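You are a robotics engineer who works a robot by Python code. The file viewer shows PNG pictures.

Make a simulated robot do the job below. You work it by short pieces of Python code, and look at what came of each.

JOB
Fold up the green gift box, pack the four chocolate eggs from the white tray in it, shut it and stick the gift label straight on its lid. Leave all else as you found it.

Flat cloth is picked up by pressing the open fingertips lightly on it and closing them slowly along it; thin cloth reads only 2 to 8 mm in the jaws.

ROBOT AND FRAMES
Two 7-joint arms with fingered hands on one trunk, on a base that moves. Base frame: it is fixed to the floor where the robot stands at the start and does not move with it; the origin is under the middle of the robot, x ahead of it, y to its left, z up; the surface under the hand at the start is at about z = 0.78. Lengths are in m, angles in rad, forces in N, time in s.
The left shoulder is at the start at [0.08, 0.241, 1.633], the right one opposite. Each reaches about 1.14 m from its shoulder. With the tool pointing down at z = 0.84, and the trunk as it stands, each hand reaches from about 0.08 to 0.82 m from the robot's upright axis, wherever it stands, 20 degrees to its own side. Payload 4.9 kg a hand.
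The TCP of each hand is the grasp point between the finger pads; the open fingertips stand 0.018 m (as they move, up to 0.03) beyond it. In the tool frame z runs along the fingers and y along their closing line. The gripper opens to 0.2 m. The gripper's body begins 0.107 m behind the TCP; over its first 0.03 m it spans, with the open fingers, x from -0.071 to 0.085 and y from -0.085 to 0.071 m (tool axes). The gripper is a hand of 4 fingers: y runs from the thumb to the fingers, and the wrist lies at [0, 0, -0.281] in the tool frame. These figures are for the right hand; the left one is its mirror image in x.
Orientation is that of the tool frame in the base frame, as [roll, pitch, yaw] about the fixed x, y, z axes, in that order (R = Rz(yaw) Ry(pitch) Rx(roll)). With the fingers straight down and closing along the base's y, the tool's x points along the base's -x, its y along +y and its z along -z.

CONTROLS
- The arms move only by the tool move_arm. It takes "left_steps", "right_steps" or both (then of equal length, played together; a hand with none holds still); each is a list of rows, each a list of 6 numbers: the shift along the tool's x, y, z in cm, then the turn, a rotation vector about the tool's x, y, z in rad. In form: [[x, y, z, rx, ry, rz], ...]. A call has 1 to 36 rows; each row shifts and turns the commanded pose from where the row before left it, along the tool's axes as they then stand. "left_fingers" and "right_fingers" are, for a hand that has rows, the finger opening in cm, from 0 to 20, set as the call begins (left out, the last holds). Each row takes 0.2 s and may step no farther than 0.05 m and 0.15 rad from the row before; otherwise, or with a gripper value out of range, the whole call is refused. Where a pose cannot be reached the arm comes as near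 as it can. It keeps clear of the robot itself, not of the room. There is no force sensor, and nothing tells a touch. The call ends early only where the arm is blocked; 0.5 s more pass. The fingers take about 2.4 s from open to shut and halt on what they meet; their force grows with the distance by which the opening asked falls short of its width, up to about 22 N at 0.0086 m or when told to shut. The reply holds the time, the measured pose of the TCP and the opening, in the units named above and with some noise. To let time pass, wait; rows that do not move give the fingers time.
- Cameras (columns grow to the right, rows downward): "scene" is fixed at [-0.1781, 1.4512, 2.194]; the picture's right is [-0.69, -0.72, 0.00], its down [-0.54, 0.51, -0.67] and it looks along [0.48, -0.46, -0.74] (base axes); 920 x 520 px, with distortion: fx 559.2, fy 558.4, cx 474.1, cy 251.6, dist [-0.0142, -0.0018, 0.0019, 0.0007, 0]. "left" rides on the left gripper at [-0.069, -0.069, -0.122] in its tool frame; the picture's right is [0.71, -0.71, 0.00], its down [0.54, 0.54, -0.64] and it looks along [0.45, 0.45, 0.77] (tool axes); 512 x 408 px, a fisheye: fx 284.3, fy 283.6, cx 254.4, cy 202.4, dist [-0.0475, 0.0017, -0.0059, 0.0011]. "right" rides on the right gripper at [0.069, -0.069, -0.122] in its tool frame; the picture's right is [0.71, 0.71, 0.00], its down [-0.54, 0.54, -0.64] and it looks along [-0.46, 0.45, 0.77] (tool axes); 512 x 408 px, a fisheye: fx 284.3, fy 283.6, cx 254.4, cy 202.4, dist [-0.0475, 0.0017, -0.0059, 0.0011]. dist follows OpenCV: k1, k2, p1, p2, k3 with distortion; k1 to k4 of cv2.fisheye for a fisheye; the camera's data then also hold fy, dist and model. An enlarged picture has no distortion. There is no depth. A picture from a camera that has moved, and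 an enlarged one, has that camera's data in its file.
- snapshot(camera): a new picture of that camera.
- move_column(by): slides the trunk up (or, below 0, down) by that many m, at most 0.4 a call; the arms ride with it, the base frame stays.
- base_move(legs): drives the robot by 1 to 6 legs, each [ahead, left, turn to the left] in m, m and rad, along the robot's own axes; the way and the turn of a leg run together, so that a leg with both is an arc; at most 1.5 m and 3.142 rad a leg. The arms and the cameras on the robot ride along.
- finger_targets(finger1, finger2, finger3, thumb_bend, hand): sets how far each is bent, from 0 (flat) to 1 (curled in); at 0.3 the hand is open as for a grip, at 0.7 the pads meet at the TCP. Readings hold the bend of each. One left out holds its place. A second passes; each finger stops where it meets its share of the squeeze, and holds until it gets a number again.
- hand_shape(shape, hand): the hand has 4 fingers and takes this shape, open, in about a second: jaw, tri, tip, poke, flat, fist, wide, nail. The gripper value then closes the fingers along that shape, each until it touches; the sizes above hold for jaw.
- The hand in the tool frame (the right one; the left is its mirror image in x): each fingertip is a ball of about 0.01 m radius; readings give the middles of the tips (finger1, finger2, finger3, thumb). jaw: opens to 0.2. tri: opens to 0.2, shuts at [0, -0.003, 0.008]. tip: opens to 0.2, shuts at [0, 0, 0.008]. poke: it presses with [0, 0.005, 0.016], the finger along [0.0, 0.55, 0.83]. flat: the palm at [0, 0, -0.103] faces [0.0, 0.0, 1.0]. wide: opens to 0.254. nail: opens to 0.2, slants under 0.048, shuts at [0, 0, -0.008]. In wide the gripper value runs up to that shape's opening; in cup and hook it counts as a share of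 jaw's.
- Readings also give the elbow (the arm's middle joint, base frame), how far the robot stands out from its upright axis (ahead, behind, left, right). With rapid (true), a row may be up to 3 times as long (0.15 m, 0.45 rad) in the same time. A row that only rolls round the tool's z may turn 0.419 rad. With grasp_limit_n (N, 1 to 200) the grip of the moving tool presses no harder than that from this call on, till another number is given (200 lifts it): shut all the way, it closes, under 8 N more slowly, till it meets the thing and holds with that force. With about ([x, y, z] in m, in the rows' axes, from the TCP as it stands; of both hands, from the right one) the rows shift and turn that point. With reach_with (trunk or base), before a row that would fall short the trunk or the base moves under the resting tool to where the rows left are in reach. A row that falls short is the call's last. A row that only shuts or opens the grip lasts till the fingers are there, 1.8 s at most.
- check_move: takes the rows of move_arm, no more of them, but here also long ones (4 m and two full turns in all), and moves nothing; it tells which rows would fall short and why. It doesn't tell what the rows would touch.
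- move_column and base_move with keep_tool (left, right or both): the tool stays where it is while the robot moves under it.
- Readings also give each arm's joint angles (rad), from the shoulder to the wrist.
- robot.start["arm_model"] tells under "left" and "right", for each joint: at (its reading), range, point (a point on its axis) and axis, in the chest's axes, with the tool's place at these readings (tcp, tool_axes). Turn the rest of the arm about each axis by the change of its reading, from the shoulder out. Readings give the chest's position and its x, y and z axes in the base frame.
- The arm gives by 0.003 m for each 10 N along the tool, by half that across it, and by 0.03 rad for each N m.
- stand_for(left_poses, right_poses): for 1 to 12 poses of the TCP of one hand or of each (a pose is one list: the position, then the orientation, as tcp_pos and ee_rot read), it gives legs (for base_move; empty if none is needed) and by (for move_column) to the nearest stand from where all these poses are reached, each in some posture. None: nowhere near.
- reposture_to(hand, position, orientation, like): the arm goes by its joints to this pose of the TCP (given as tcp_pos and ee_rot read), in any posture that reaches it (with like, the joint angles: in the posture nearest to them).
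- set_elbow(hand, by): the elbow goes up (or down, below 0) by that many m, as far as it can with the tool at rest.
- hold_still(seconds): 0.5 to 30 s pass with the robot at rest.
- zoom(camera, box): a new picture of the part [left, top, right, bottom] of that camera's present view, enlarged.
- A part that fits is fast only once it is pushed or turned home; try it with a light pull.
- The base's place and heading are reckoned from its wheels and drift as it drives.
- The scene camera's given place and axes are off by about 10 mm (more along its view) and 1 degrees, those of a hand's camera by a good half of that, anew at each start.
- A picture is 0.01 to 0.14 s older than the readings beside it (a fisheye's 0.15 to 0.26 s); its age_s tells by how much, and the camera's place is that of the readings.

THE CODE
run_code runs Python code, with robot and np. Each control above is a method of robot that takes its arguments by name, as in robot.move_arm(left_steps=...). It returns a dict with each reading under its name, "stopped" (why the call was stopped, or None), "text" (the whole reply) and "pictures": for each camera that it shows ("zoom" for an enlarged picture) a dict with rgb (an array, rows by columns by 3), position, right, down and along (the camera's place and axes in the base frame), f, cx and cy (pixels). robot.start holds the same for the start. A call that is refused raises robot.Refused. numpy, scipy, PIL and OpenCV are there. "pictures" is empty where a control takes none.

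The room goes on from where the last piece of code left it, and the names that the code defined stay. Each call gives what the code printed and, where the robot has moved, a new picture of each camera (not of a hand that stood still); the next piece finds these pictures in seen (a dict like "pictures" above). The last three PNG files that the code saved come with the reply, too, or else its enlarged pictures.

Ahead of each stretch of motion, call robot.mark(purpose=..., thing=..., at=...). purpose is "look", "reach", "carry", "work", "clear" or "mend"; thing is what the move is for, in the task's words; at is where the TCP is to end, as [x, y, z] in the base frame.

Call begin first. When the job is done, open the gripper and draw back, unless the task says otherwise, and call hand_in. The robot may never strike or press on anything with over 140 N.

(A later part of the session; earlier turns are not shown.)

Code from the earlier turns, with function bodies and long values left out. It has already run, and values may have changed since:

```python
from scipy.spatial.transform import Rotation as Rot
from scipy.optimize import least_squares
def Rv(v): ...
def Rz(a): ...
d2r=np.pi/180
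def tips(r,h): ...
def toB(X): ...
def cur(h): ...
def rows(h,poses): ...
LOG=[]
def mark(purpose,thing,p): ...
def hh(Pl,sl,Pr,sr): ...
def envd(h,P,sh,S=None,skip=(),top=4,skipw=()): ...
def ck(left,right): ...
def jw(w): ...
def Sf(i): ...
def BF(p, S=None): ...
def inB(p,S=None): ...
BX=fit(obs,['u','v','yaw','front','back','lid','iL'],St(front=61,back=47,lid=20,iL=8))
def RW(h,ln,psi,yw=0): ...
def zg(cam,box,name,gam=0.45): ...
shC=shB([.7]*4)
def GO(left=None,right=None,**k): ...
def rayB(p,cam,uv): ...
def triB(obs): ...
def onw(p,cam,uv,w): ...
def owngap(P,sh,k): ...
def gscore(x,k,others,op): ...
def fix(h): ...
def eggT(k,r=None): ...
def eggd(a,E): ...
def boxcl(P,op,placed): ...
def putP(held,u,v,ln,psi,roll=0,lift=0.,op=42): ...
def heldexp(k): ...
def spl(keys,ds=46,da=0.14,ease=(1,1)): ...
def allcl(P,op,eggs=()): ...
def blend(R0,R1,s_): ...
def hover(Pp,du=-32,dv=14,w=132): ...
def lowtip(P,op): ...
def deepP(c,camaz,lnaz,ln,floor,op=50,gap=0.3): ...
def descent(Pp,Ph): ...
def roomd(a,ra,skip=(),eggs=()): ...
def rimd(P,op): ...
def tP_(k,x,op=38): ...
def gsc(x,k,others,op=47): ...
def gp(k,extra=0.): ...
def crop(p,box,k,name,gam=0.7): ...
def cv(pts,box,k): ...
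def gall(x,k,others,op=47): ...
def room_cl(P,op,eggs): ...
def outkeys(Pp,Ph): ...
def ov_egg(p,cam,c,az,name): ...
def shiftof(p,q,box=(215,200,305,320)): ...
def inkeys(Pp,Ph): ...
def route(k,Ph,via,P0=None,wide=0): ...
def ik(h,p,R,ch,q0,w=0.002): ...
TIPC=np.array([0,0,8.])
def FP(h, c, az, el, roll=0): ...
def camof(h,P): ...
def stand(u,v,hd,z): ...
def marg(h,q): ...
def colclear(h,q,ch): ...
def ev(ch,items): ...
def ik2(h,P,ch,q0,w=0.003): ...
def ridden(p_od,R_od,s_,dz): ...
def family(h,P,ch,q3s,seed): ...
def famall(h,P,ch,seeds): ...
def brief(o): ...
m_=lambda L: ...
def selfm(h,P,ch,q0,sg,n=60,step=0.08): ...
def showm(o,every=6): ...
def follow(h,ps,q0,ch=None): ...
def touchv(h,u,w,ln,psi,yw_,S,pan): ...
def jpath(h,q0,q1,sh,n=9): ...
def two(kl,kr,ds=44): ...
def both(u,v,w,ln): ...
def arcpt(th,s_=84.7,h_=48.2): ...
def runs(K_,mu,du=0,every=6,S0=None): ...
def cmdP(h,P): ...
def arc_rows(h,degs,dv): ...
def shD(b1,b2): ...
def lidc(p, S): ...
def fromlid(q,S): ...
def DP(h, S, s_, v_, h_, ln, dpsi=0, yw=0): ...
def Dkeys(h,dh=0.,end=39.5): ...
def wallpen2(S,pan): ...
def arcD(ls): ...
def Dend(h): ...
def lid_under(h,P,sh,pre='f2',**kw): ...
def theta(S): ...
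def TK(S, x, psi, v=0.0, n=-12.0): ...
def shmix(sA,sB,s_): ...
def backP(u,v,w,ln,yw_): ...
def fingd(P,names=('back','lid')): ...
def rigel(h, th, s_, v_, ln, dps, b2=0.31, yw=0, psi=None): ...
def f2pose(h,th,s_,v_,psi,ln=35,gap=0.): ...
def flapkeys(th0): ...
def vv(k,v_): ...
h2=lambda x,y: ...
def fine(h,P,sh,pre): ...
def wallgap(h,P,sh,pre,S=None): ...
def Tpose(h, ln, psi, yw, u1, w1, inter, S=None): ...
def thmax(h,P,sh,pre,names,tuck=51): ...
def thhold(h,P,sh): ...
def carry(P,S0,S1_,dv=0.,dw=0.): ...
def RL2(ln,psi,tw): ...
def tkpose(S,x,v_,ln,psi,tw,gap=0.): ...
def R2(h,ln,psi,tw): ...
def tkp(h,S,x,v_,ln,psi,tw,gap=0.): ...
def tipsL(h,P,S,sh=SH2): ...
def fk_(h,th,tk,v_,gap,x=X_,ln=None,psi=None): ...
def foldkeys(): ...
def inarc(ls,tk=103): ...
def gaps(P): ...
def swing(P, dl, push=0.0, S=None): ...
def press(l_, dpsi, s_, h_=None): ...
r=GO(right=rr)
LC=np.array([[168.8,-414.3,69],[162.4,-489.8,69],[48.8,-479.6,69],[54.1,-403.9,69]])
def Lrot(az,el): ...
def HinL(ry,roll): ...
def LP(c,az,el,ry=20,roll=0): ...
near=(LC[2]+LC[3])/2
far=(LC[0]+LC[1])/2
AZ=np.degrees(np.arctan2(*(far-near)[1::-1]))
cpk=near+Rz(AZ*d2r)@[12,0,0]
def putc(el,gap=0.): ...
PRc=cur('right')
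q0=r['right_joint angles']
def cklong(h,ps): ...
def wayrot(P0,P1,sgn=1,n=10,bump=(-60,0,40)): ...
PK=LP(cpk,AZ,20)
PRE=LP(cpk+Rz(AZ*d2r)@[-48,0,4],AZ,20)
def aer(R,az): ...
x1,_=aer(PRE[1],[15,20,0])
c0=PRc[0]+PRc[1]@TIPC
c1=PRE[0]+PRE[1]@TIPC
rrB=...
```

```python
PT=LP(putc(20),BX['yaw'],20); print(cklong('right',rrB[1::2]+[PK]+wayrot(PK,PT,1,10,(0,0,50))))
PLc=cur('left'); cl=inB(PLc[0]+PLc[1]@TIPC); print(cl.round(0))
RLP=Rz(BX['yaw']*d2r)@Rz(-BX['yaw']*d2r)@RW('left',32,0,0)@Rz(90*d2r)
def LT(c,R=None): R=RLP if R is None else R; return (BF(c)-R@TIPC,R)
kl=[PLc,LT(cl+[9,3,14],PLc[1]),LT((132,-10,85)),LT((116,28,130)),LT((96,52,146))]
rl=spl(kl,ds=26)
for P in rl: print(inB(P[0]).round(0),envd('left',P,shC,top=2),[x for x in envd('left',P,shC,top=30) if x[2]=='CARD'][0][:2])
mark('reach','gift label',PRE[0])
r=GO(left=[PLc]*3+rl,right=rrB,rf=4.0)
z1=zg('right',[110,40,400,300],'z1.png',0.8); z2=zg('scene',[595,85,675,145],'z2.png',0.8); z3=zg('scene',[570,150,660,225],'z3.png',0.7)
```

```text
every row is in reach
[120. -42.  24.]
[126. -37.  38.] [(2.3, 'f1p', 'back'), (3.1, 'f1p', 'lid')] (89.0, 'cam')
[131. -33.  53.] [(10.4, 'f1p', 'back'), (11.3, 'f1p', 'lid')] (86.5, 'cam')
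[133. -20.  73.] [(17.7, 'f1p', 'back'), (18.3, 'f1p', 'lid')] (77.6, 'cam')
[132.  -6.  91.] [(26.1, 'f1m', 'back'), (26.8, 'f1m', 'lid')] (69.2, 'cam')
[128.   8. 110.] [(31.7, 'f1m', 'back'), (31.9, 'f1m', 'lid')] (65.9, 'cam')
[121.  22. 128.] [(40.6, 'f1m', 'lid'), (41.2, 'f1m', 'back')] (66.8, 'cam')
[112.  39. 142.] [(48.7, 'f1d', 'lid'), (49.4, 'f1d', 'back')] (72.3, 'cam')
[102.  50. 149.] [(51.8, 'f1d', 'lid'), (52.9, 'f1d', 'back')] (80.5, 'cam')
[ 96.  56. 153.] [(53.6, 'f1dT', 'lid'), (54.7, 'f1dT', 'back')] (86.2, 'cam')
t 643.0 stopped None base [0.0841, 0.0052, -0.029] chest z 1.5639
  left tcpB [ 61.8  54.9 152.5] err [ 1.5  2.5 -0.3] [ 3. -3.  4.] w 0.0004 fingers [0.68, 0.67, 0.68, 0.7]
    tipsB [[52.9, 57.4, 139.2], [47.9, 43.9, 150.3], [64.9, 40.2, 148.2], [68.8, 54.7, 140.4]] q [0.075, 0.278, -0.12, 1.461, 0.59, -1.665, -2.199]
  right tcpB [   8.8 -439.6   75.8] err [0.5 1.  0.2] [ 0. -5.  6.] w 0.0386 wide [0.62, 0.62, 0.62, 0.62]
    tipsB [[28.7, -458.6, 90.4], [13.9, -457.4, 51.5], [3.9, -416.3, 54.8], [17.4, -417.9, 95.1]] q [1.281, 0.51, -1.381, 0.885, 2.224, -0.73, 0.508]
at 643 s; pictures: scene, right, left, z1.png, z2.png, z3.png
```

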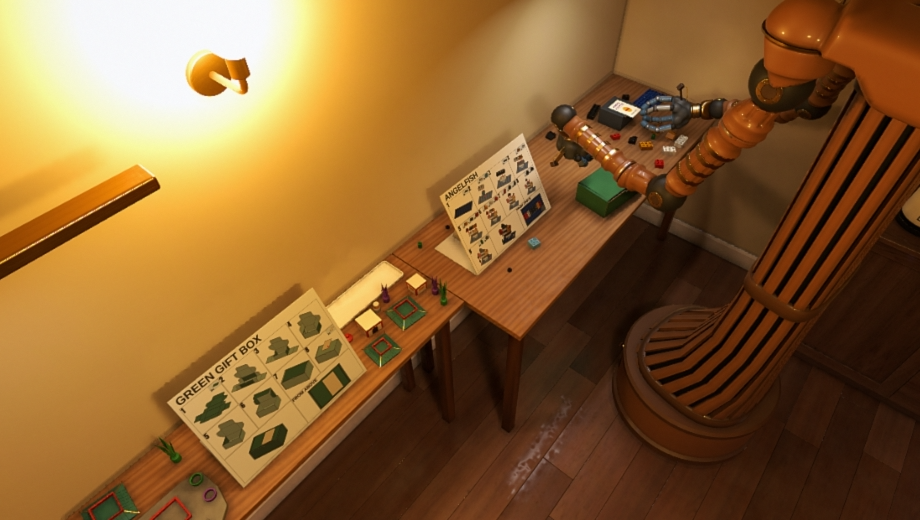

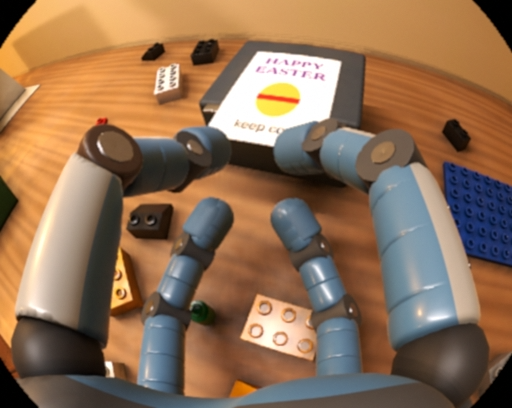

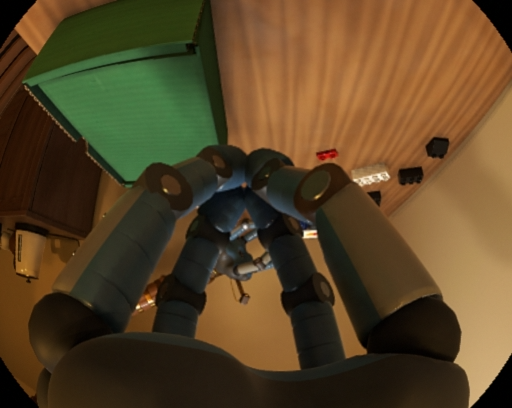

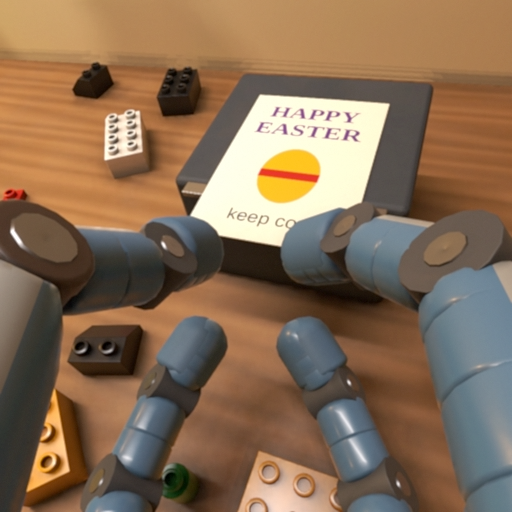

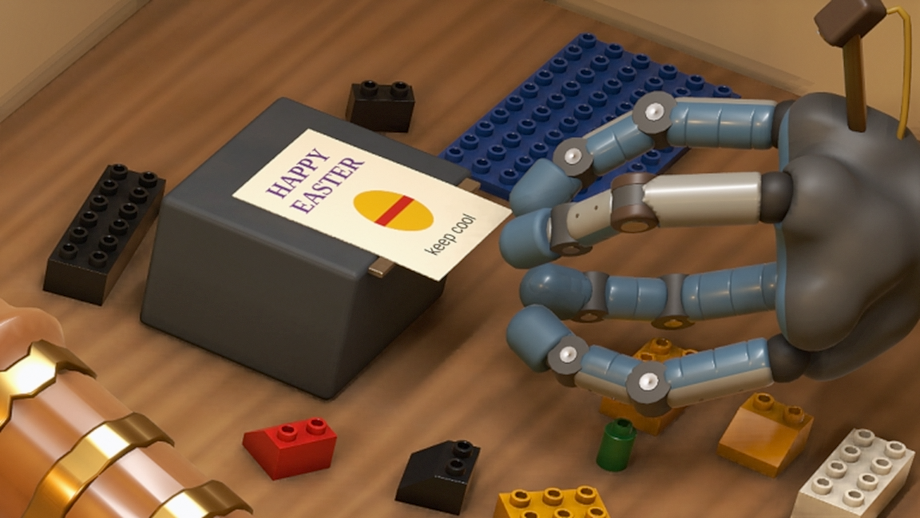

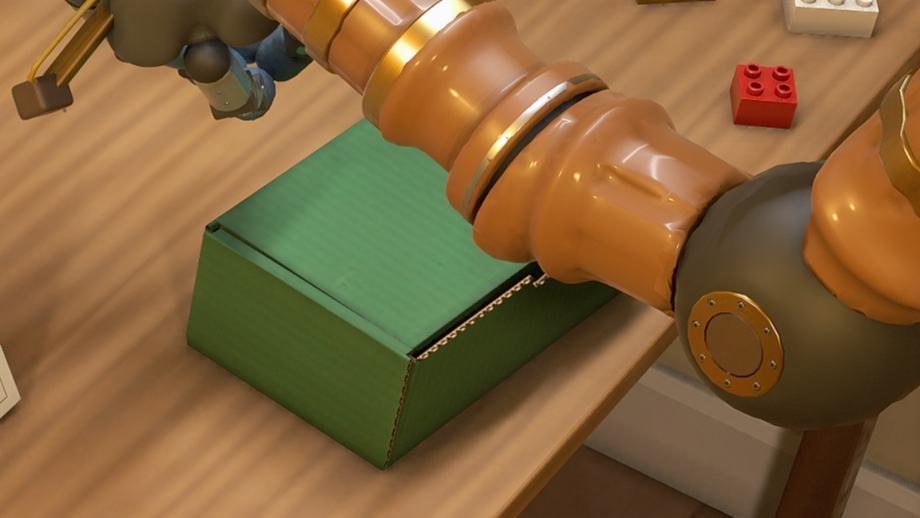

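```python
def rayf(p,cam,uv): o,D=rayB(p,cam,uv); return o,D[0]
def lab_pts(x,L=114.6,W=75.8):
    R=Rz(x[3]*d2r)@Rv([0,x[4]*d2r,0])@Rv([x[5]*d2r,0,0]); return {k:np.array(x[:3])+R@np.array(q) for k,q in dict(nl=(0,W/2,0),nr=(0,-W/2,0),fl=(L,W/2,0),fr=(L,-W/2,0)).items()}
def labfit(pts,lines,x0,free=(0,1,2,3),size=False,sh=None):
    PO=[(*rayf(p,cam,uv),k,cam) for p,cam,uv,k in pts]; LI=[(*rayf(p,cam,uv),k,cam) for p,cam,uv,k in lines]; x0=np.array(x0,float); sh=np.zeros(3) if sh is None else sh
    def f(y):
        x=x0.copy(); x[list(free)]=y[:len(free)]; C=lab_pts(x,*(y[len(free):] if size else ())); e=[np.cross(C[k]-o-(sh if cam=='scene' else 0),d) for o,d,k,cam in PO]
        for o,d,k,cam in LI: n=np.cross(C[k[1]]-C[k[0]],d); e.append([(C[k[0]]-o-(sh if cam=='scene' else 0))@n/np.linalg.norm(n)])
        return np.concatenate(e)
    s=least_squares(f,np.r_[x0[list(free)],[114.6,75.8] if size else []]); x=x0.copy(); x[list(free)]=s.x[:len(free)]
    print(x.round(1),s.x[len(free):].round(1),'rms',np.sqrt((s.fun**2).mean()).round(2)); return x
T=toB(tips(r,'right'))*1000; sh=[]
for t,uv in zip(T,((533,190),(543,287),(531,329),(525,243))):
    o,d=rayf(z2,'scene',uv); e=(t-o)-d*((t-o)@d); sh.append(e); print(e.round(1))
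sh=np.mean(sh[1:],0)
ph=[(z1,'right',(260,95),'fl'),(z1,'right',(390,103),'fr')]; lh=[(z1,'right',(222,236),('nl','nr')),(z1,'right',(281,246),('nl','nr')),(z1,'right',(190,216),('nl','fl')),(z1,'right',(362,202),('nr','fr'))]
ps_=[(z2,'scene',(232,195),'fl'),(z2,'scene',(309,129),'fr'),(z2,'scene',(441,280),'nl'),(z2,'scene',(513,211),'nr')]
x0=[51.5,-441.8,69,-5.2,0,0]
labfit(ph,lh,x0); labfit(ph+ps_,lh,x0,size=True); labfit(ph+ps_,lh,x0,size=True,sh=sh); xL=labfit(ph+ps_,lh,x0,free=range(6),size=True,sh=sh)
print('peel bar',onw(z2,'scene',(380,273),66),onw(z2,'scene',(368,267),66))
```

```text
[-7.6  1.4 -5.3]
[-4.2 -2.1  1.6]
[-3.8 -2.2  1.7]
[-4.4 -1.2  0. ]
[  48.3 -433.5   79.    -4.3    0.     0. ] [] rms 0.09
[  49.  -432.1   76.8   -4.7    0.     0. ] [114.3  76.2] rms 0.96
[  45.3 -432.6   79.2   -4.8    0.     0. ] [113.4  75.2] rms 1.3
[ 4.540e+01 -4.326e+02  7.900e+01 -4.800e+00 -2.000e-01 -2.000e-01] [113.2  75.1] rms 1.29
peel bar [  81.8 -397.3   66. ] [  88.8 -398.7   66. ]
at 643 s; pictures: none, as the robot has not moved
```

```python
AZ=-4.6; near=np.array([47.,-432.7,78.3]); ax=Rz(AZ*d2r)@np.array([1.,0,0]); cpk=near+13*ax; ELP=15
rr=[LP(cpk-ax*d_+[0,dv,dw],AZ,el) for d_,dv,dw,el in ((42,-3.5,-1,19),(30,-1,0,17.5),(14,0,0,16),(4,0,0,15.2),(0,0,0,15))]
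PK=rr[-1]; print(envd('right',PK,jw(40),top=3,skipw=('DISP',)))
mark('reach','gift label',PK[0])
r=GO(right=rr)
z1=zg('right',[110,0,400,280],'z1.png',0.8); z2=zg('scene',[600,88,660,135],'z2.png',0.8)
```

```text
[(26.9, 'f2p', 'table'), (40.6, 'f3p', 'BRICK'), (255.0, 'f1dT', 'WALL')]
t 644.3 stopped None base [0.0841, 0.0052, -0.029] chest z 1.5639
  right tcpB [  53.  -437.8   80.3] err [ 0.5 -1.9  0.1] [-1. -2. -2.] w 0.0386 wide [0.62, 0.62, 0.62, 0.62]
    tipsB [[71.6, -456.7, 96.7], [60.1, -455.8, 56.7], [49.8, -414.7, 58.8], [59.9, -415.9, 100.1]] q [1.009, 0.532, -1.147, 0.665, 2.391, -0.808, 0.293]
at 644 s; pictures: scene, right, z1.png, z2.png
```

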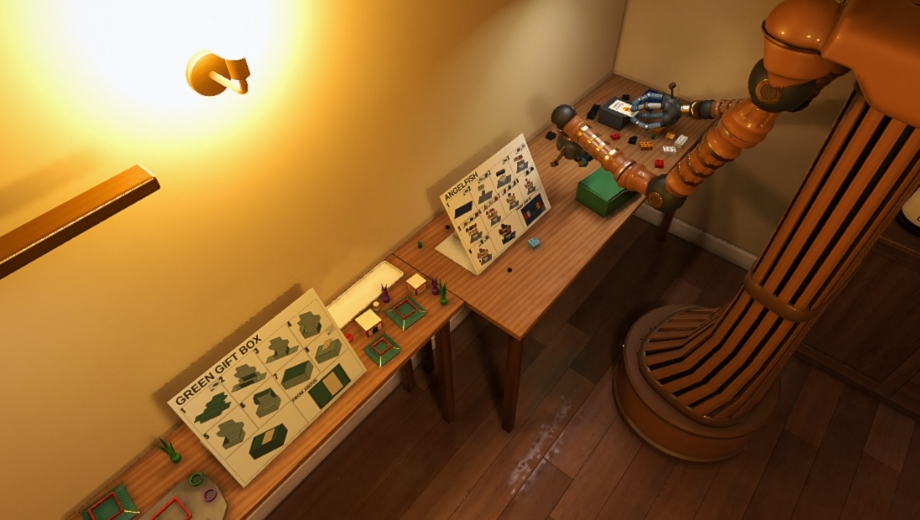

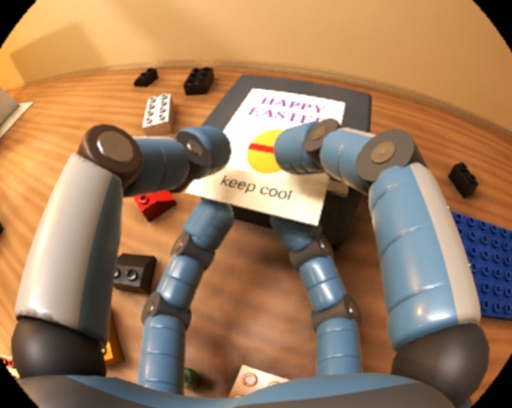

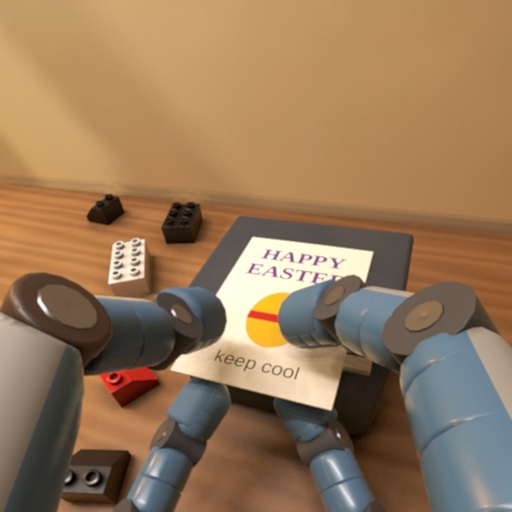

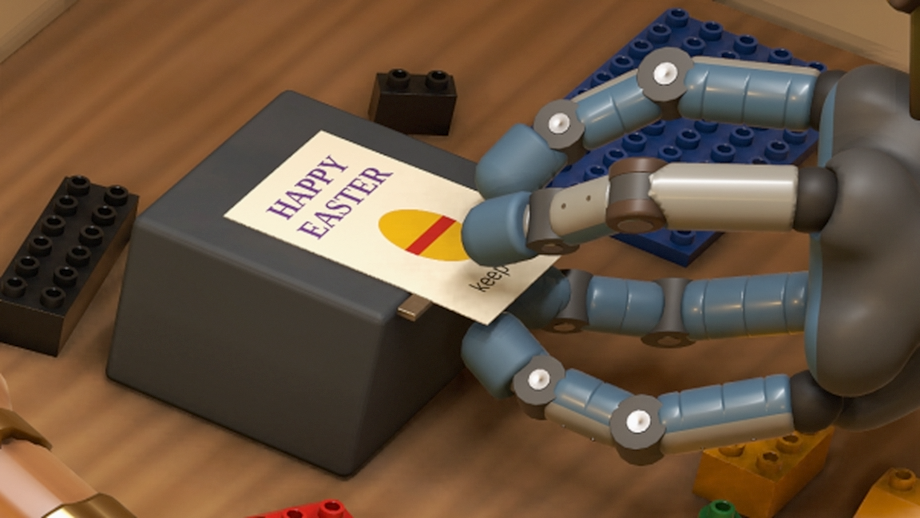

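```python
ph2=[(z1,'right',(253,237),'fl'),(z1,'right',(373,252),'fr'),(z1,'right',(171,369),'nl'),(z1,'right',(332,411),'nr')]
xL=labfit(ph2,[],[47,-432.7,78,-4.6,0,0]); xL2=labfit(ph+ph2,lh,xL,size=True)
T=toB(tips(r,'right'))*1000; print(((T-xL[:3])@Rz(xL[3]*d2r)).round(1).tolist(),((T.mean(0)-xL[:3])@Rz(xL[3]*d2r)).round(1))
```

```text
[  50.5 -435.7   77.6   -4.5    0.     0. ] [] rms 0.19
[  50.4 -434.5   77.5   -4.3    0.     0. ] [115.1  76.3] rms 0.84
[[22.7, -19.2, 19.1], [11.2, -19.3, -21.0], [-2.3, 20.9, -18.8], [7.8, 20.5, 22.4]] [9.9 0.7 0.4]
at 644 s; pictures: none, as the robot has not moved
```

```python
cpk=cpk+4*ax+[0,0,-0.3]; PK=LP(cpk,AZ,15)
mark('reach','gift label',PK[0])
r=GO(right=[PK],quiet=True)
r=GO(right=[PK],rf=0)
print((np.array(r['right_fingertips'])*1000).round(1).tolist())
z1=zg('right',[110,30,400,300],'z1.png',0.8); z2=zg('scene',[600,88,660,135],'z2.png',0.8)
```

```text
t 647.6 stopped None base [0.0842, 0.0052, -0.029] chest z 1.563
  right tcpB [  56.3 -435.4   80.6] err [-0.2  0.8  0.7] [-3. -4. -6.] w 0.0034 wide [0.69, 0.7, 0.7, 0.69]
    tipsB [[68.9, -440.7, 85.4], [61.2, -440.5, 70.4], [60.7, -426.1, 71.1], [63.0, -428.0, 85.2]] q [0.993, 0.534, -1.134, 0.654, 2.398, -0.806, 0.284]
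[[11.2, -0.1, 9.2], [-1.1, 11.0, 5.7], [-10.8, 0.8, 8.8], [0.1, -8.4, 7.1]]
at 648 s; pictures: scene, right, z1.png, z2.png
```

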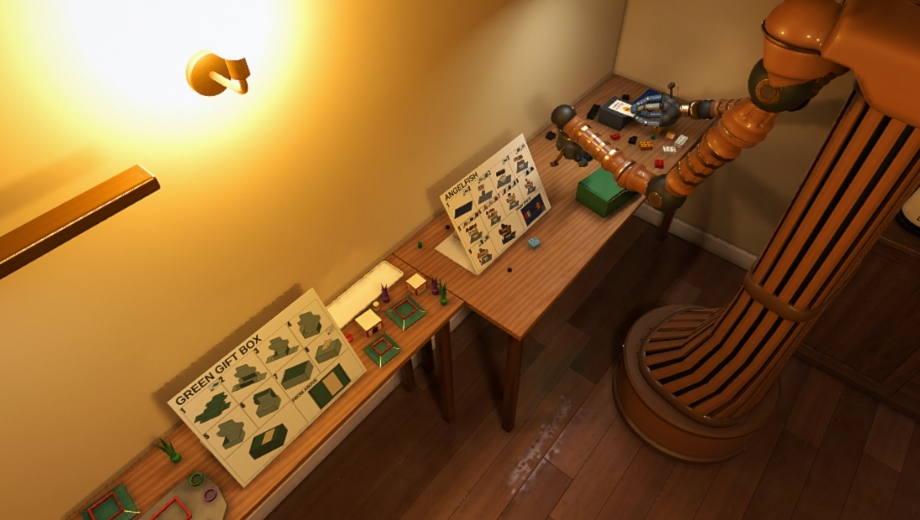

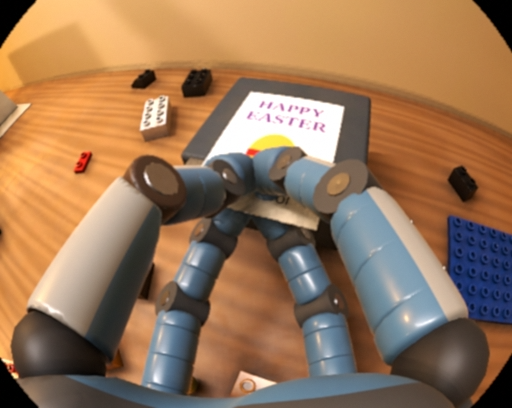

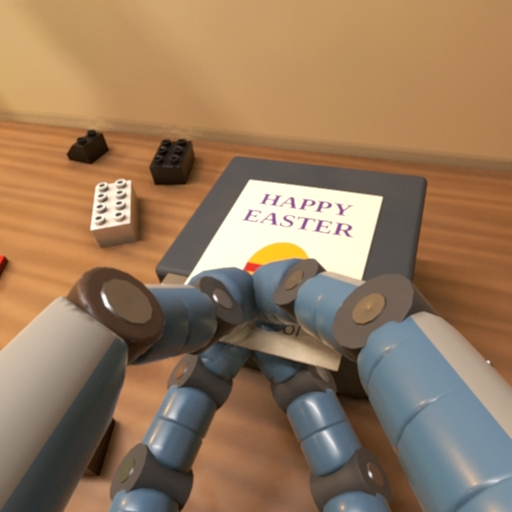

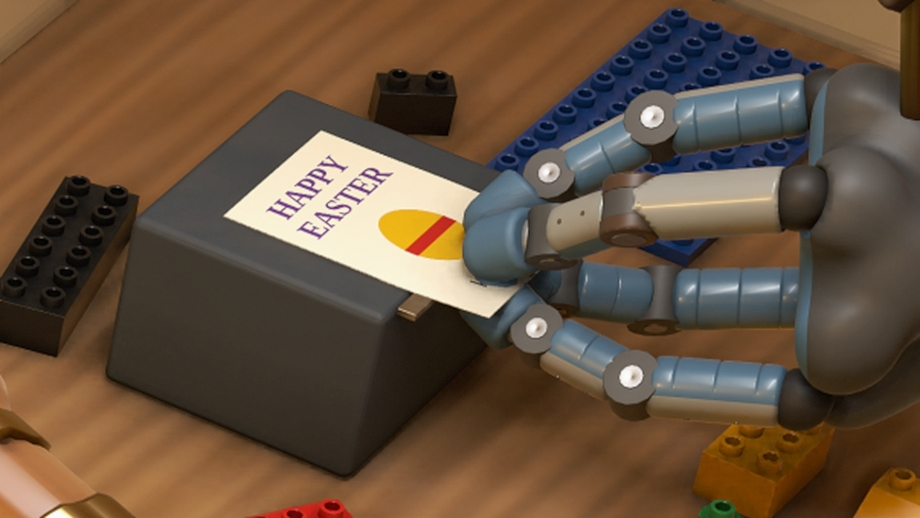

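```python
rr=[LP(cpk+ax*dx+[0,0,dz],AZ,el) for dx,dz,el in ((0.3,3,15.5),(1.5,9,17),(4,17,19),(7.5,26,21),(11,35,23))]
mark('carry','gift label (peel it off the dispenser)',rr[-1][0])
r=GO(right=rr)
z1=zg('right',[110,30,400,300],'z1.png',0.8); z2=zg('scene',[598,83,662,133],'z2.png',0.8)
```

```text
t 649.1 stopped None base [0.084, 0.0052, -0.029] chest z 1.5624
  right tcpB [  67.3 -437.6  119.7] err [-0.5 -0.5  3.8] [-1. -8.  1.] w 0.003 wide [0.7, 0.69, 0.7, 0.69]
    tipsB [[78.7, -443.5, 119.4], [72.0, -441.5, 107.0], [70.3, -428.2, 109.9], [73.8, -432.3, 122.7]] q [1.196, 0.616, -1.45, 0.963, 2.21, -0.6, 0.707]
at 649 s; pictures: scene, right, z1.png, z2.png
```

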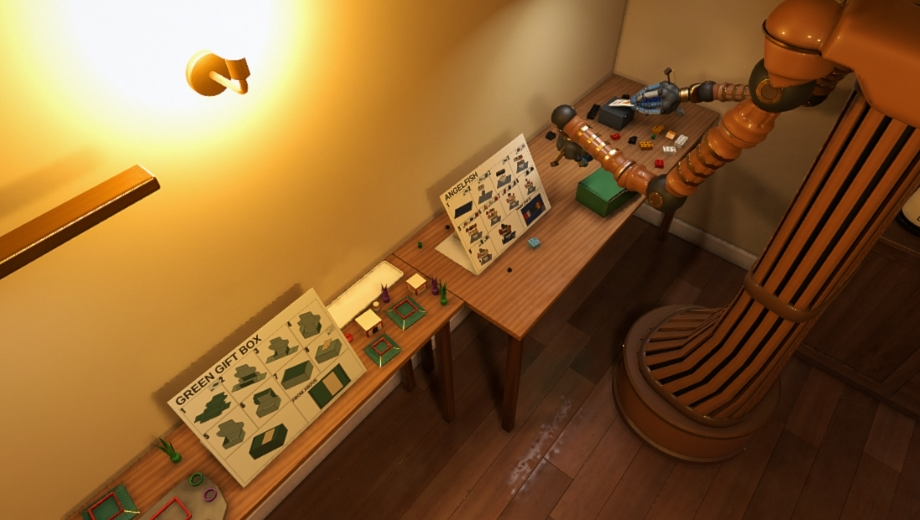

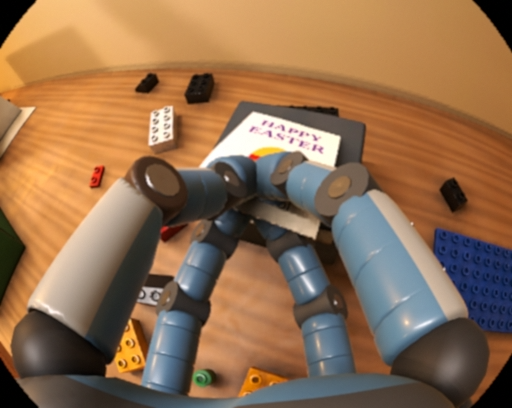

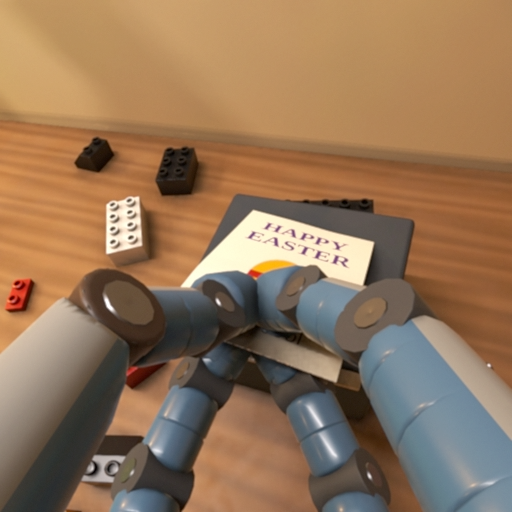

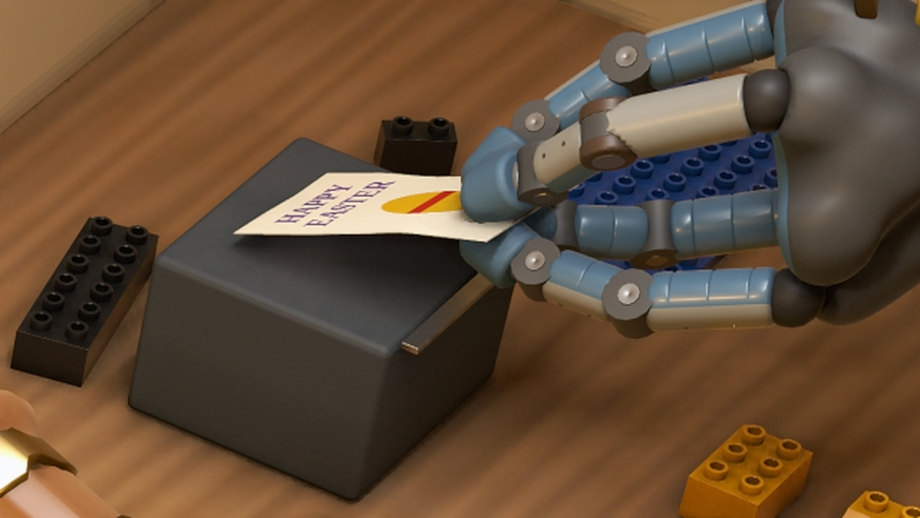

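```python
for nm,u1,u2 in (('fl',(255,210),(233,234)),('fr',(374,242),(326,173))): print(nm,triB([(z1,'right',u1),(z2,'scene',u2)]))
print(lab_pts(xL2))
print('nr',onw(z1,'right',(334,382),118),'nl',onw(z2,'scene',(486,241),120))
```

```text
fl (array([ 171.1, -407.4,   82.3]), [1.3, 1.3])
fr (array([ 162.4, -482.1,   74.4]), [0.9, 0.9])
{'nl': array([  53.27722106, -396.70987891,   77.45211883]), 'nr': array([  47.54693849, -472.29297134,   77.45211883]), 'fl': array([ 167.54928429, -405.37334042,   77.45211883]), 'fr': array([ 161.81900172, -480.95643285,   77.45211883])}
nr [  53.2 -472.8  118. ] nl [  65.1 -401.3  120. ]
at 649 s; pictures: none, as the robot has not moved
```

```python
PRc=cur('right'); c0=PRc[0]+PRc[1]@TIPC
up=[LP(cpk+ax*dx+[0,dv,dz],AZ,el) for dx,dv,dz,el in ((14,0,45,23),(16,1,58,22.5),(14,6,72,21.5))]
cP_=BF((-36,0,152)); PPRE=LP(cP_,BX['yaw'],20)
kr=[up[-1],LP((45,-350,172),AZ-1,20),LP((-35,-180,178),AZ-4,20),LP((-74,-30,165),BX['yaw']+1,20),PPRE]
rr=up+spl(kr,ds=42,ease=(0,1))
print(len(rr),min(hh(cur('left'),shC,P,jw(0))[0] for P in rr),min(envd('right',P,jw(0),top=1,skipw=('DISP',))[0] for P in rr))
mark('carry','gift label',PPRE[0])
r=GO(right=rr); print(toB(np.array(r['right_elbow']))*1000)
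z1=zg('right',[110,30,400,300],'z1.png',0.8); z2=zg('scene',[570,135,660,225],'z2.png',0.8); z3=zg('left',[0,0,330,300],'z3.png',0.6)
```

```text
16 93.3 (41.4, 'f2m', 'lid')
t 657.5 stopped None base [0.0842, 0.0052, -0.029] chest z 1.563
  right tcpB [-88.8  23.6 155.9] err [-0.2 -3.1  1.3] [-3. -2.  2.] w 0.0043 wide [0.7, 0.7, 0.7, 0.69]
    tipsB [[-80.0, 16.0, 157.4], [-85.5, 19.6, 143.7], [-84.7, 33.6, 147.2], [-81.7, 29.7, 159.8]] q [0.096, -0.494, -0.38, 1.822, 0.609, -0.164, 1.653]
[-749.50295643  -27.58442962  371.2       ]
at 657 s; pictures: scene, right, z1.png, z2.png, z3.png
```

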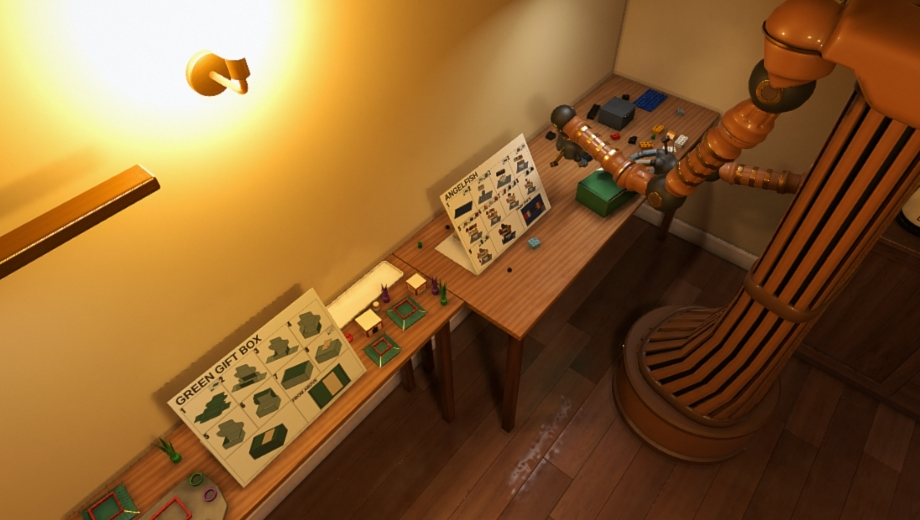

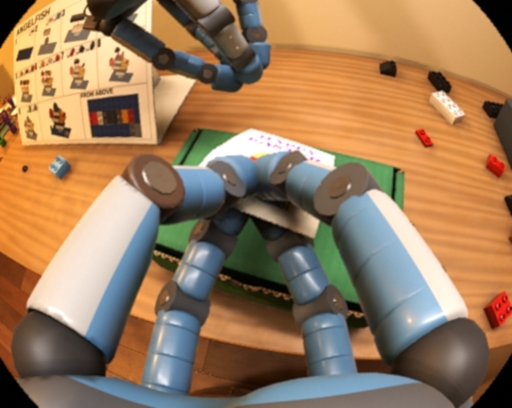

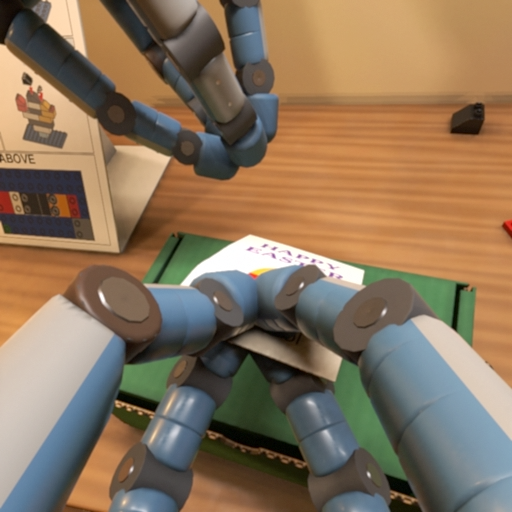

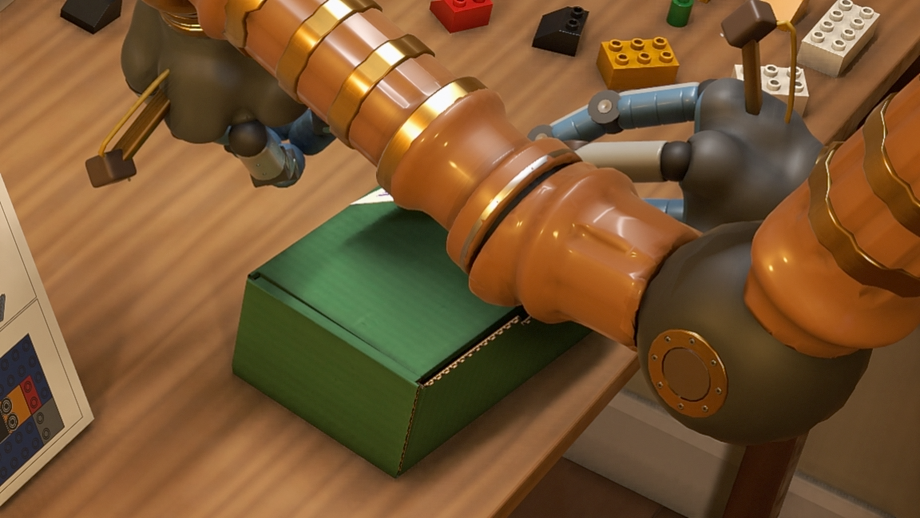

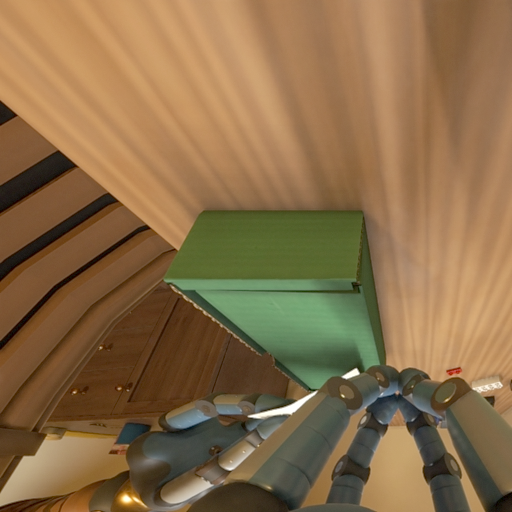

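```python
z1=zg('right',[175,110,420,260],'z1.png',0.9); z2=zg('left',[90,110,250,270],'z2.png',0.6); z3=zg('scene',[580,150,630,190],'z3.png',0.8)
```

```text
at 657 s; pictures: z1.png, z2.png, z3.png
```

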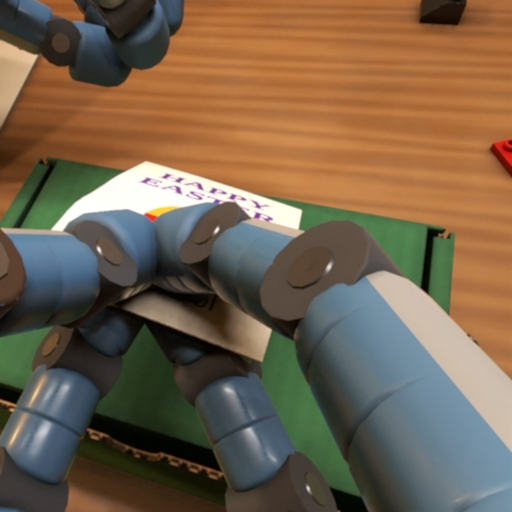

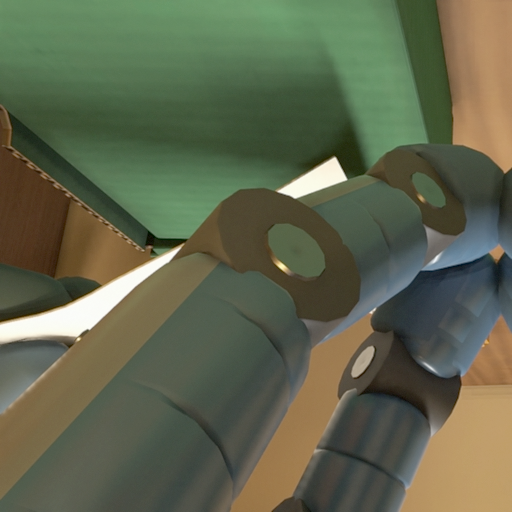

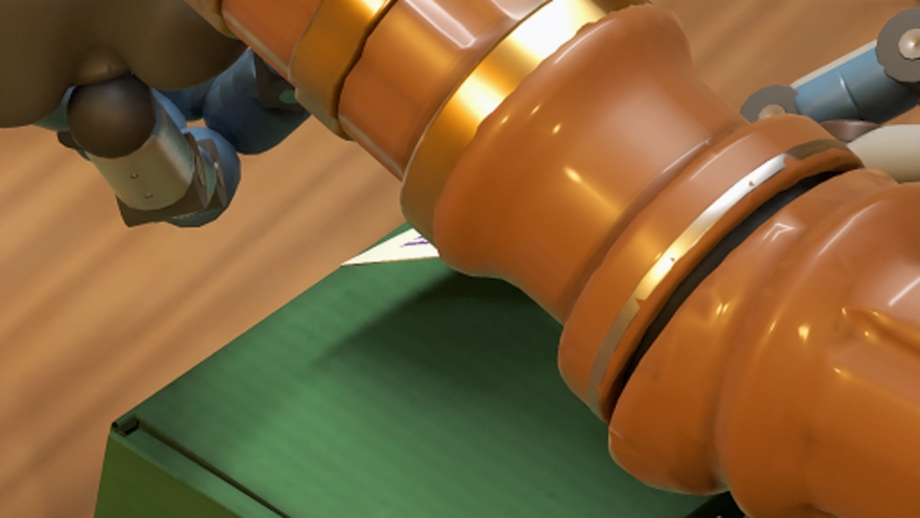

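```python
for k,uv in (('wallL',(41,159)),('wallR',(454,234)),('lidL',(56,160)),('lidR',(430,226))): print(k,inB(onw(z1,'right',uv,81)).round(1))
print('scene wallL',inB(onw(z3,'scene',(111,424),81)).round(1),'lidL',inB(onw(z3,'scene',(137,410),81)).round(1))
o_=[(z1,'right',(147,162)),(z2,'left',(335,156)),(z3,'scene',(340,265))]
for sub in (o_,o_[:2],o_[::2],o_[1:]): X,e=triB(sub); print(inB(X).round(1),e)
fl=triB(o_)[0]; o,d=rayf(z1,'right',(302,210))
for w_ in np.arange(88,112,4.): p_=o+d*(w_-o[2])/d[2]; print(w_,inB(p_).round(1),round(np.linalg.norm(p_-fl),1))
T=toB(tips(r,'right'))*1000; print('pinch',inB(T.mean(0)).round(1),[inB(t).round(1).tolist() for t in T])
for w_ in (150,155,160): print('nr',inB(onw(z1,'right',(263,361),w_)).round(1))
```

```text
wallL [ 70.1 110.5  81. ]
wallR [  70.1 -108.8   81. ]
lidL [ 71.3 101.2  81. ]
lidR [ 72.3 -98.3  81. ]
scene wallL [ 68.3 107.3  81. ] lidL [67.3 97.3 81. ]
[ 51.3  35.4 109.9] [2.1, 1.1, 1.0]
[ 51.7  35.4 110.3] [1.6, 1.6]
[ 52.   35.  109.8] [1.5, 1.5]
[ 50.5  35.9 109.5] [0.0, 0.0]
88.0 [ 61.5 -39.6  88. ] 78.7
92.0 [ 57.9 -39.7  92. ] 77.5
96.0 [ 54.4 -39.8  96. ] 76.5
100.0 [ 50.8 -39.9 100. ] 76.0
104.0 [ 47.2 -40.1 104. ] 75.8
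108.0 [ 43.6 -40.2 108. ] 76.0
pinch [-37.1  -3.4 152. ] [[-32.2, -11.3, 157.4], [-38.4, -9.0, 143.7], [-40.8, 4.8, 147.2], [-37.1, 1.7, 159.8]]
nr [-50.1 -41.6 150. ]
nr [-52.4 -41.8 155. ]
nr [-54.7 -41.9 160. ]
at 657 s; pictures: none, as the robot has not moved
```

```python
PRc=cur('right'); cpn=BF((-37.1,-3.4,152)); fm=BF((50.3,-2.2,106)); ch=(fm-cpn)/np.linalg.norm(fm-cpn)
def adj(P,c,Rm,d): return (c+Rm@(P[0]-c)+Rz(BX['yaw']*d2r)@np.array(d,float),Rm@P[1])
Rm=Rz(-1*d2r)@Rv(ch*-5*d2r)
rr=[adj(PRc,cpn,blend(np.eye(3),Rm,min(1,s_*1.3)),np.array([11.2,4.0,-20])*[min(1,s_*1.2),min(1,s_*1.3),s_]) for s_ in (.2,.55,.85,1)]
print(envd('right',rr[-1],jw(0),top=2))
mark('carry','gift label',rr[-1][0])
r=GO(right=rr)
z1=zg('right',[175,110,420,260],'z1.png',0.9); z2=zg('left',[90,90,250,250],'z2.png',0.6); z3=zg('scene',[580,150,630,190],'z3.png',0.8)
```

```text
[(23.5, 'f2m', 'lid'), (25.7, 'f2m', 'tuck')]
t 658.8 stopped None base [0.0841, 0.0052, -0.029] chest z 1.5627
  right tcpB [-74.5  27.  134.2] err [ 2.3 -1.1 -0.3] [-1.  2.  2.] w 0.0042 wide [0.7, 0.7, 0.7, 0.69]
    tipsB [[-66.0, 19.2, 135.6], [-70.8, 20.2, 121.7], [-70.7, 36.4, 124.7], [-67.6, 32.9, 137.2]] q [0.108, -0.449, -0.407, 1.761, 0.428, -0.161, 1.77]
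at 659 s; pictures: scene, right, z1.png, z2.png, z3.png
```

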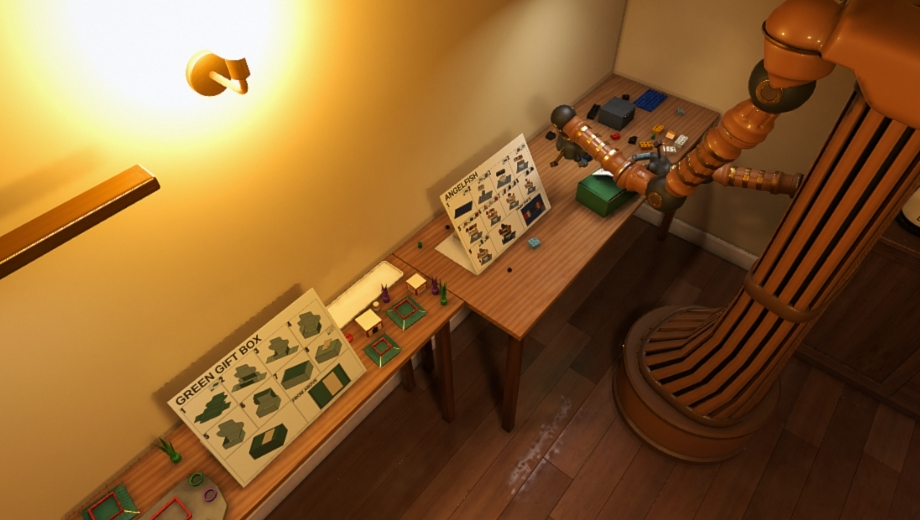

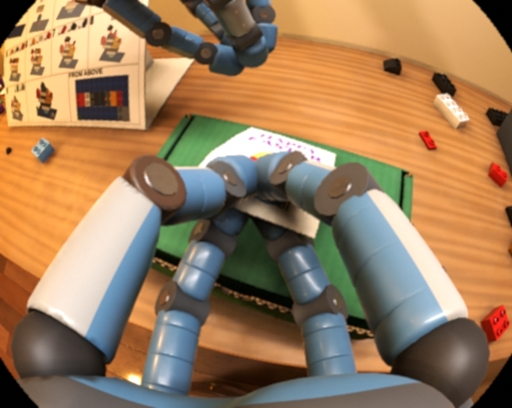

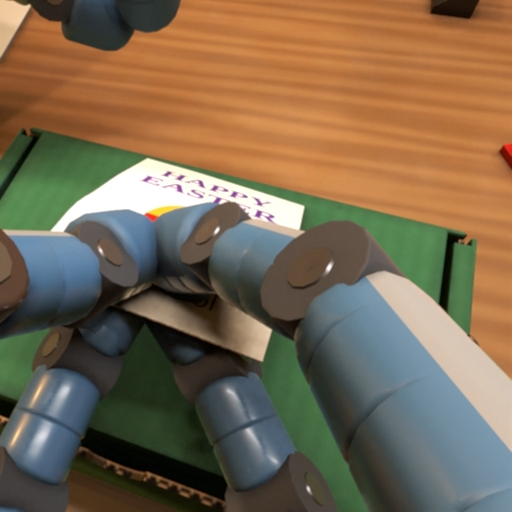

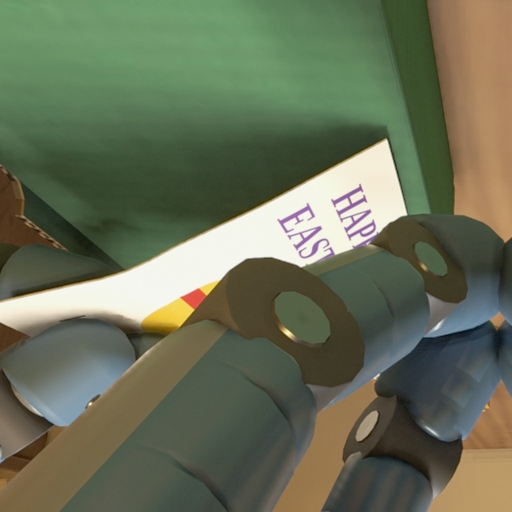

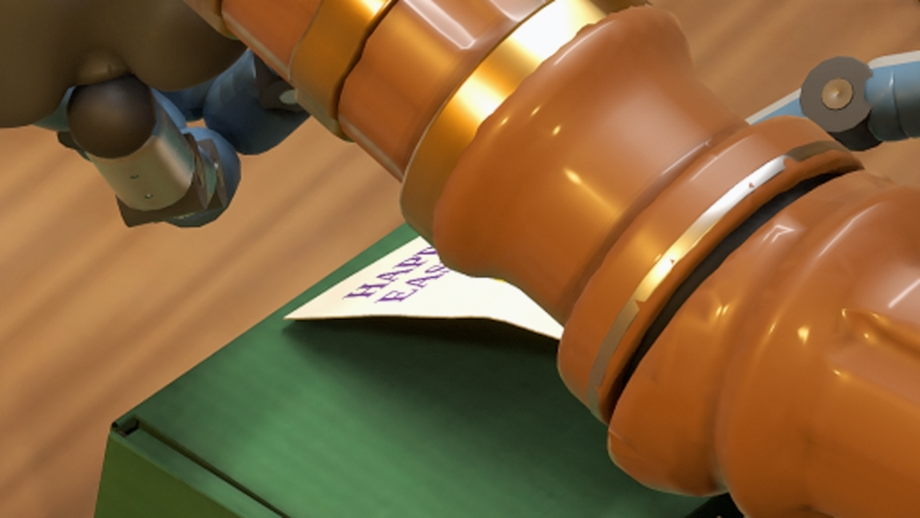

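```python
for k,uv in (('wallL',(22,128)),('wallR',(476,241)),('lidL',(42,131)),('lidR',(447,230))): print(k,inB(onw(z1,'right',uv,81)).round(1))
print('left cam back edge',[inB(onw(z2,'left',uv,81)).round(1).tolist() for uv in ((384,5),(405,100),(427,210))])
o_=[(z1,'right',(148,158)),(z2,'left',(387,139)),(z3,'scene',(285,318))]
for sub in (o_,o_[:2],o_[::2],o_[1:]): X,e=triB(sub); print('fl',inB(X).round(1),e)
fl=triB(o_)[0]; o,d=rayf(z1,'right',(304,206))
for w_ in (81,84,87): p_=o+d*(w_-o[2])/d[2]; print('fr',inB(p_).round(1),round(np.linalg.norm(p_-fl),1))
X,e=triB([(z2,'left',(127,270)),(z3,'scene',(490,317)),(z1,'right',(76,200))]); print('kink',inB(X).round(1),e,np.linalg.norm(X-fl))
T=toB(tips(r,'right'))*1000; print('pinch',inB(T.mean(0)).round(1))
for w_ in (130,135,140): print('nr',inB(onw(z1,'right',(263,361),w_)).round(1))
o,d=rayf(z2,'left',(407,215)); print([inB(o+d*(w_-o[2])/d[2]).round(1).tolist() for w_ in (82,85,88)])
```

```text
wallL [ 68.6 110.7  81. ]
wallR [  68.4 -108.8   81. ]
lidL [69.9 99.8 81. ]
lidR [ 70.5 -96.9  81. ]
left cam back edge [[68.5, 82.0, 81.0], [68.4, 50.6, 81.0], [67.5, -4.8, 81.0]]
fl [62.8 39.6 85.7] [1.7, 0.9, 0.9]
fl [63.2 39.6 86.1] [1.3, 1.3]
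fl [63.5 39.3 85.6] [1.3, 1.3]
fl [62.2 39.9 85.2] [0.0, 0.0]
fr [ 64.  -36.3  81. ] 76.1
fr [ 61.3 -36.2  84. ] 75.9
fr [ 58.6 -36.1  87. ] 75.9
kink [ -0.8  39.9 125.3] [1.0, 1.4, 2.0] 74.9587219741639
pinch [-23.9   2.2 129.8]
nr [-37.6 -36.1 130. ]
nr [-39.8 -36.  135. ]
nr [-42.1 -35.8 140. ]
[[60.7, -6.3, 82.0], [61.6, -1.1, 85.0], [62.5, 4.2, 88.0]]
at 659 s; pictures: none, as the robot has not moved
```

```python
PRc=cur('right'); rr=[adj(PRc,cpn,np.eye(3),d_) for d_ in ((-1.5,-.3,-3),(-4.3,-.5,-8),(-7.5,-.5,-13),(-10.3,-.5,-17.5))]
PLc=cur('left'); TL=toB(tips(LOG[-6] if False else r,'left'))*1000; cl=inB(PLc[0]+PLc[1]@TIPC); print(cl.round(1),[(inB(t)-cl).round(1).tolist() for t in TL])
rl=spl([PLc,LT((68,18,130)),LT((53,-2,116))],ds=24)
print(len(rl),envd('right',rr[-1],jw(0),top=2),envd('left',rl[-1],shC,top=2),hh(LT((53,-2,96)),shC,rr[-1],jw(0)))
mark('carry','gift label (lay it on the lid)',rr[-1][0])
r=GO(left=rl,right=rr)
z1=zg('right',[175,90,420,260],'z1.png',0.9); z2=zg('left',[60,60,300,280],'z2.png',0.6); z3=zg('scene',[580,150,630,190],'z3.png',0.8)
```

```text
[ 96.  52. 146.] [[-10.0, 7.5, -8.3], [-11.8, -6.7, 2.9], [5.6, -6.5, 0.8], [6.0, 8.5, -7.1]]
5 [(6.0, 'f2m', 'lid'), (7.8, 'f2m', 'tuck')] [(20.9, 'thdT', 'lid'), (23.5, 'thdT', 'back')] (35.4, 'f2m', 'f1d')
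t 661.0 stopped None base [0.0841, 0.0052, -0.029] chest z 1.5627
  left tcpB [  6.4   9.6 120.9] err [ 0.3 -0.  -1.9] [ 2. -1.  3.] w 0.0004 fingers [0.68, 0.67, 0.68, 0.7]
    tipsB [[-2.5, 12.0, 107.6], [-7.5, -1.4, 118.8], [9.5, -5.1, 116.7], [13.4, 9.4, 108.8]] q [0.007, 0.195, -0.161, 1.499, 0.574, -1.571, -2.131]
  right tcpB [-87.   29.1 118.1] err [-0.1 -1.   1.1] [-1.  2.  2.] w 0.0041 wide [0.7, 0.7, 0.7, 0.69]
    tipsB [[-78.2, 22.1, 120.5], [-83.4, 22.2, 105.6], [-83.3, 38.4, 108.6], [-80.2, 34.9, 121.1]] q [0.058, -0.45, -0.379, 1.723, 0.452, -0.11, 1.761]
at 661 s; pictures: scene, right, left, z1.png, z2.png, z3.png
```

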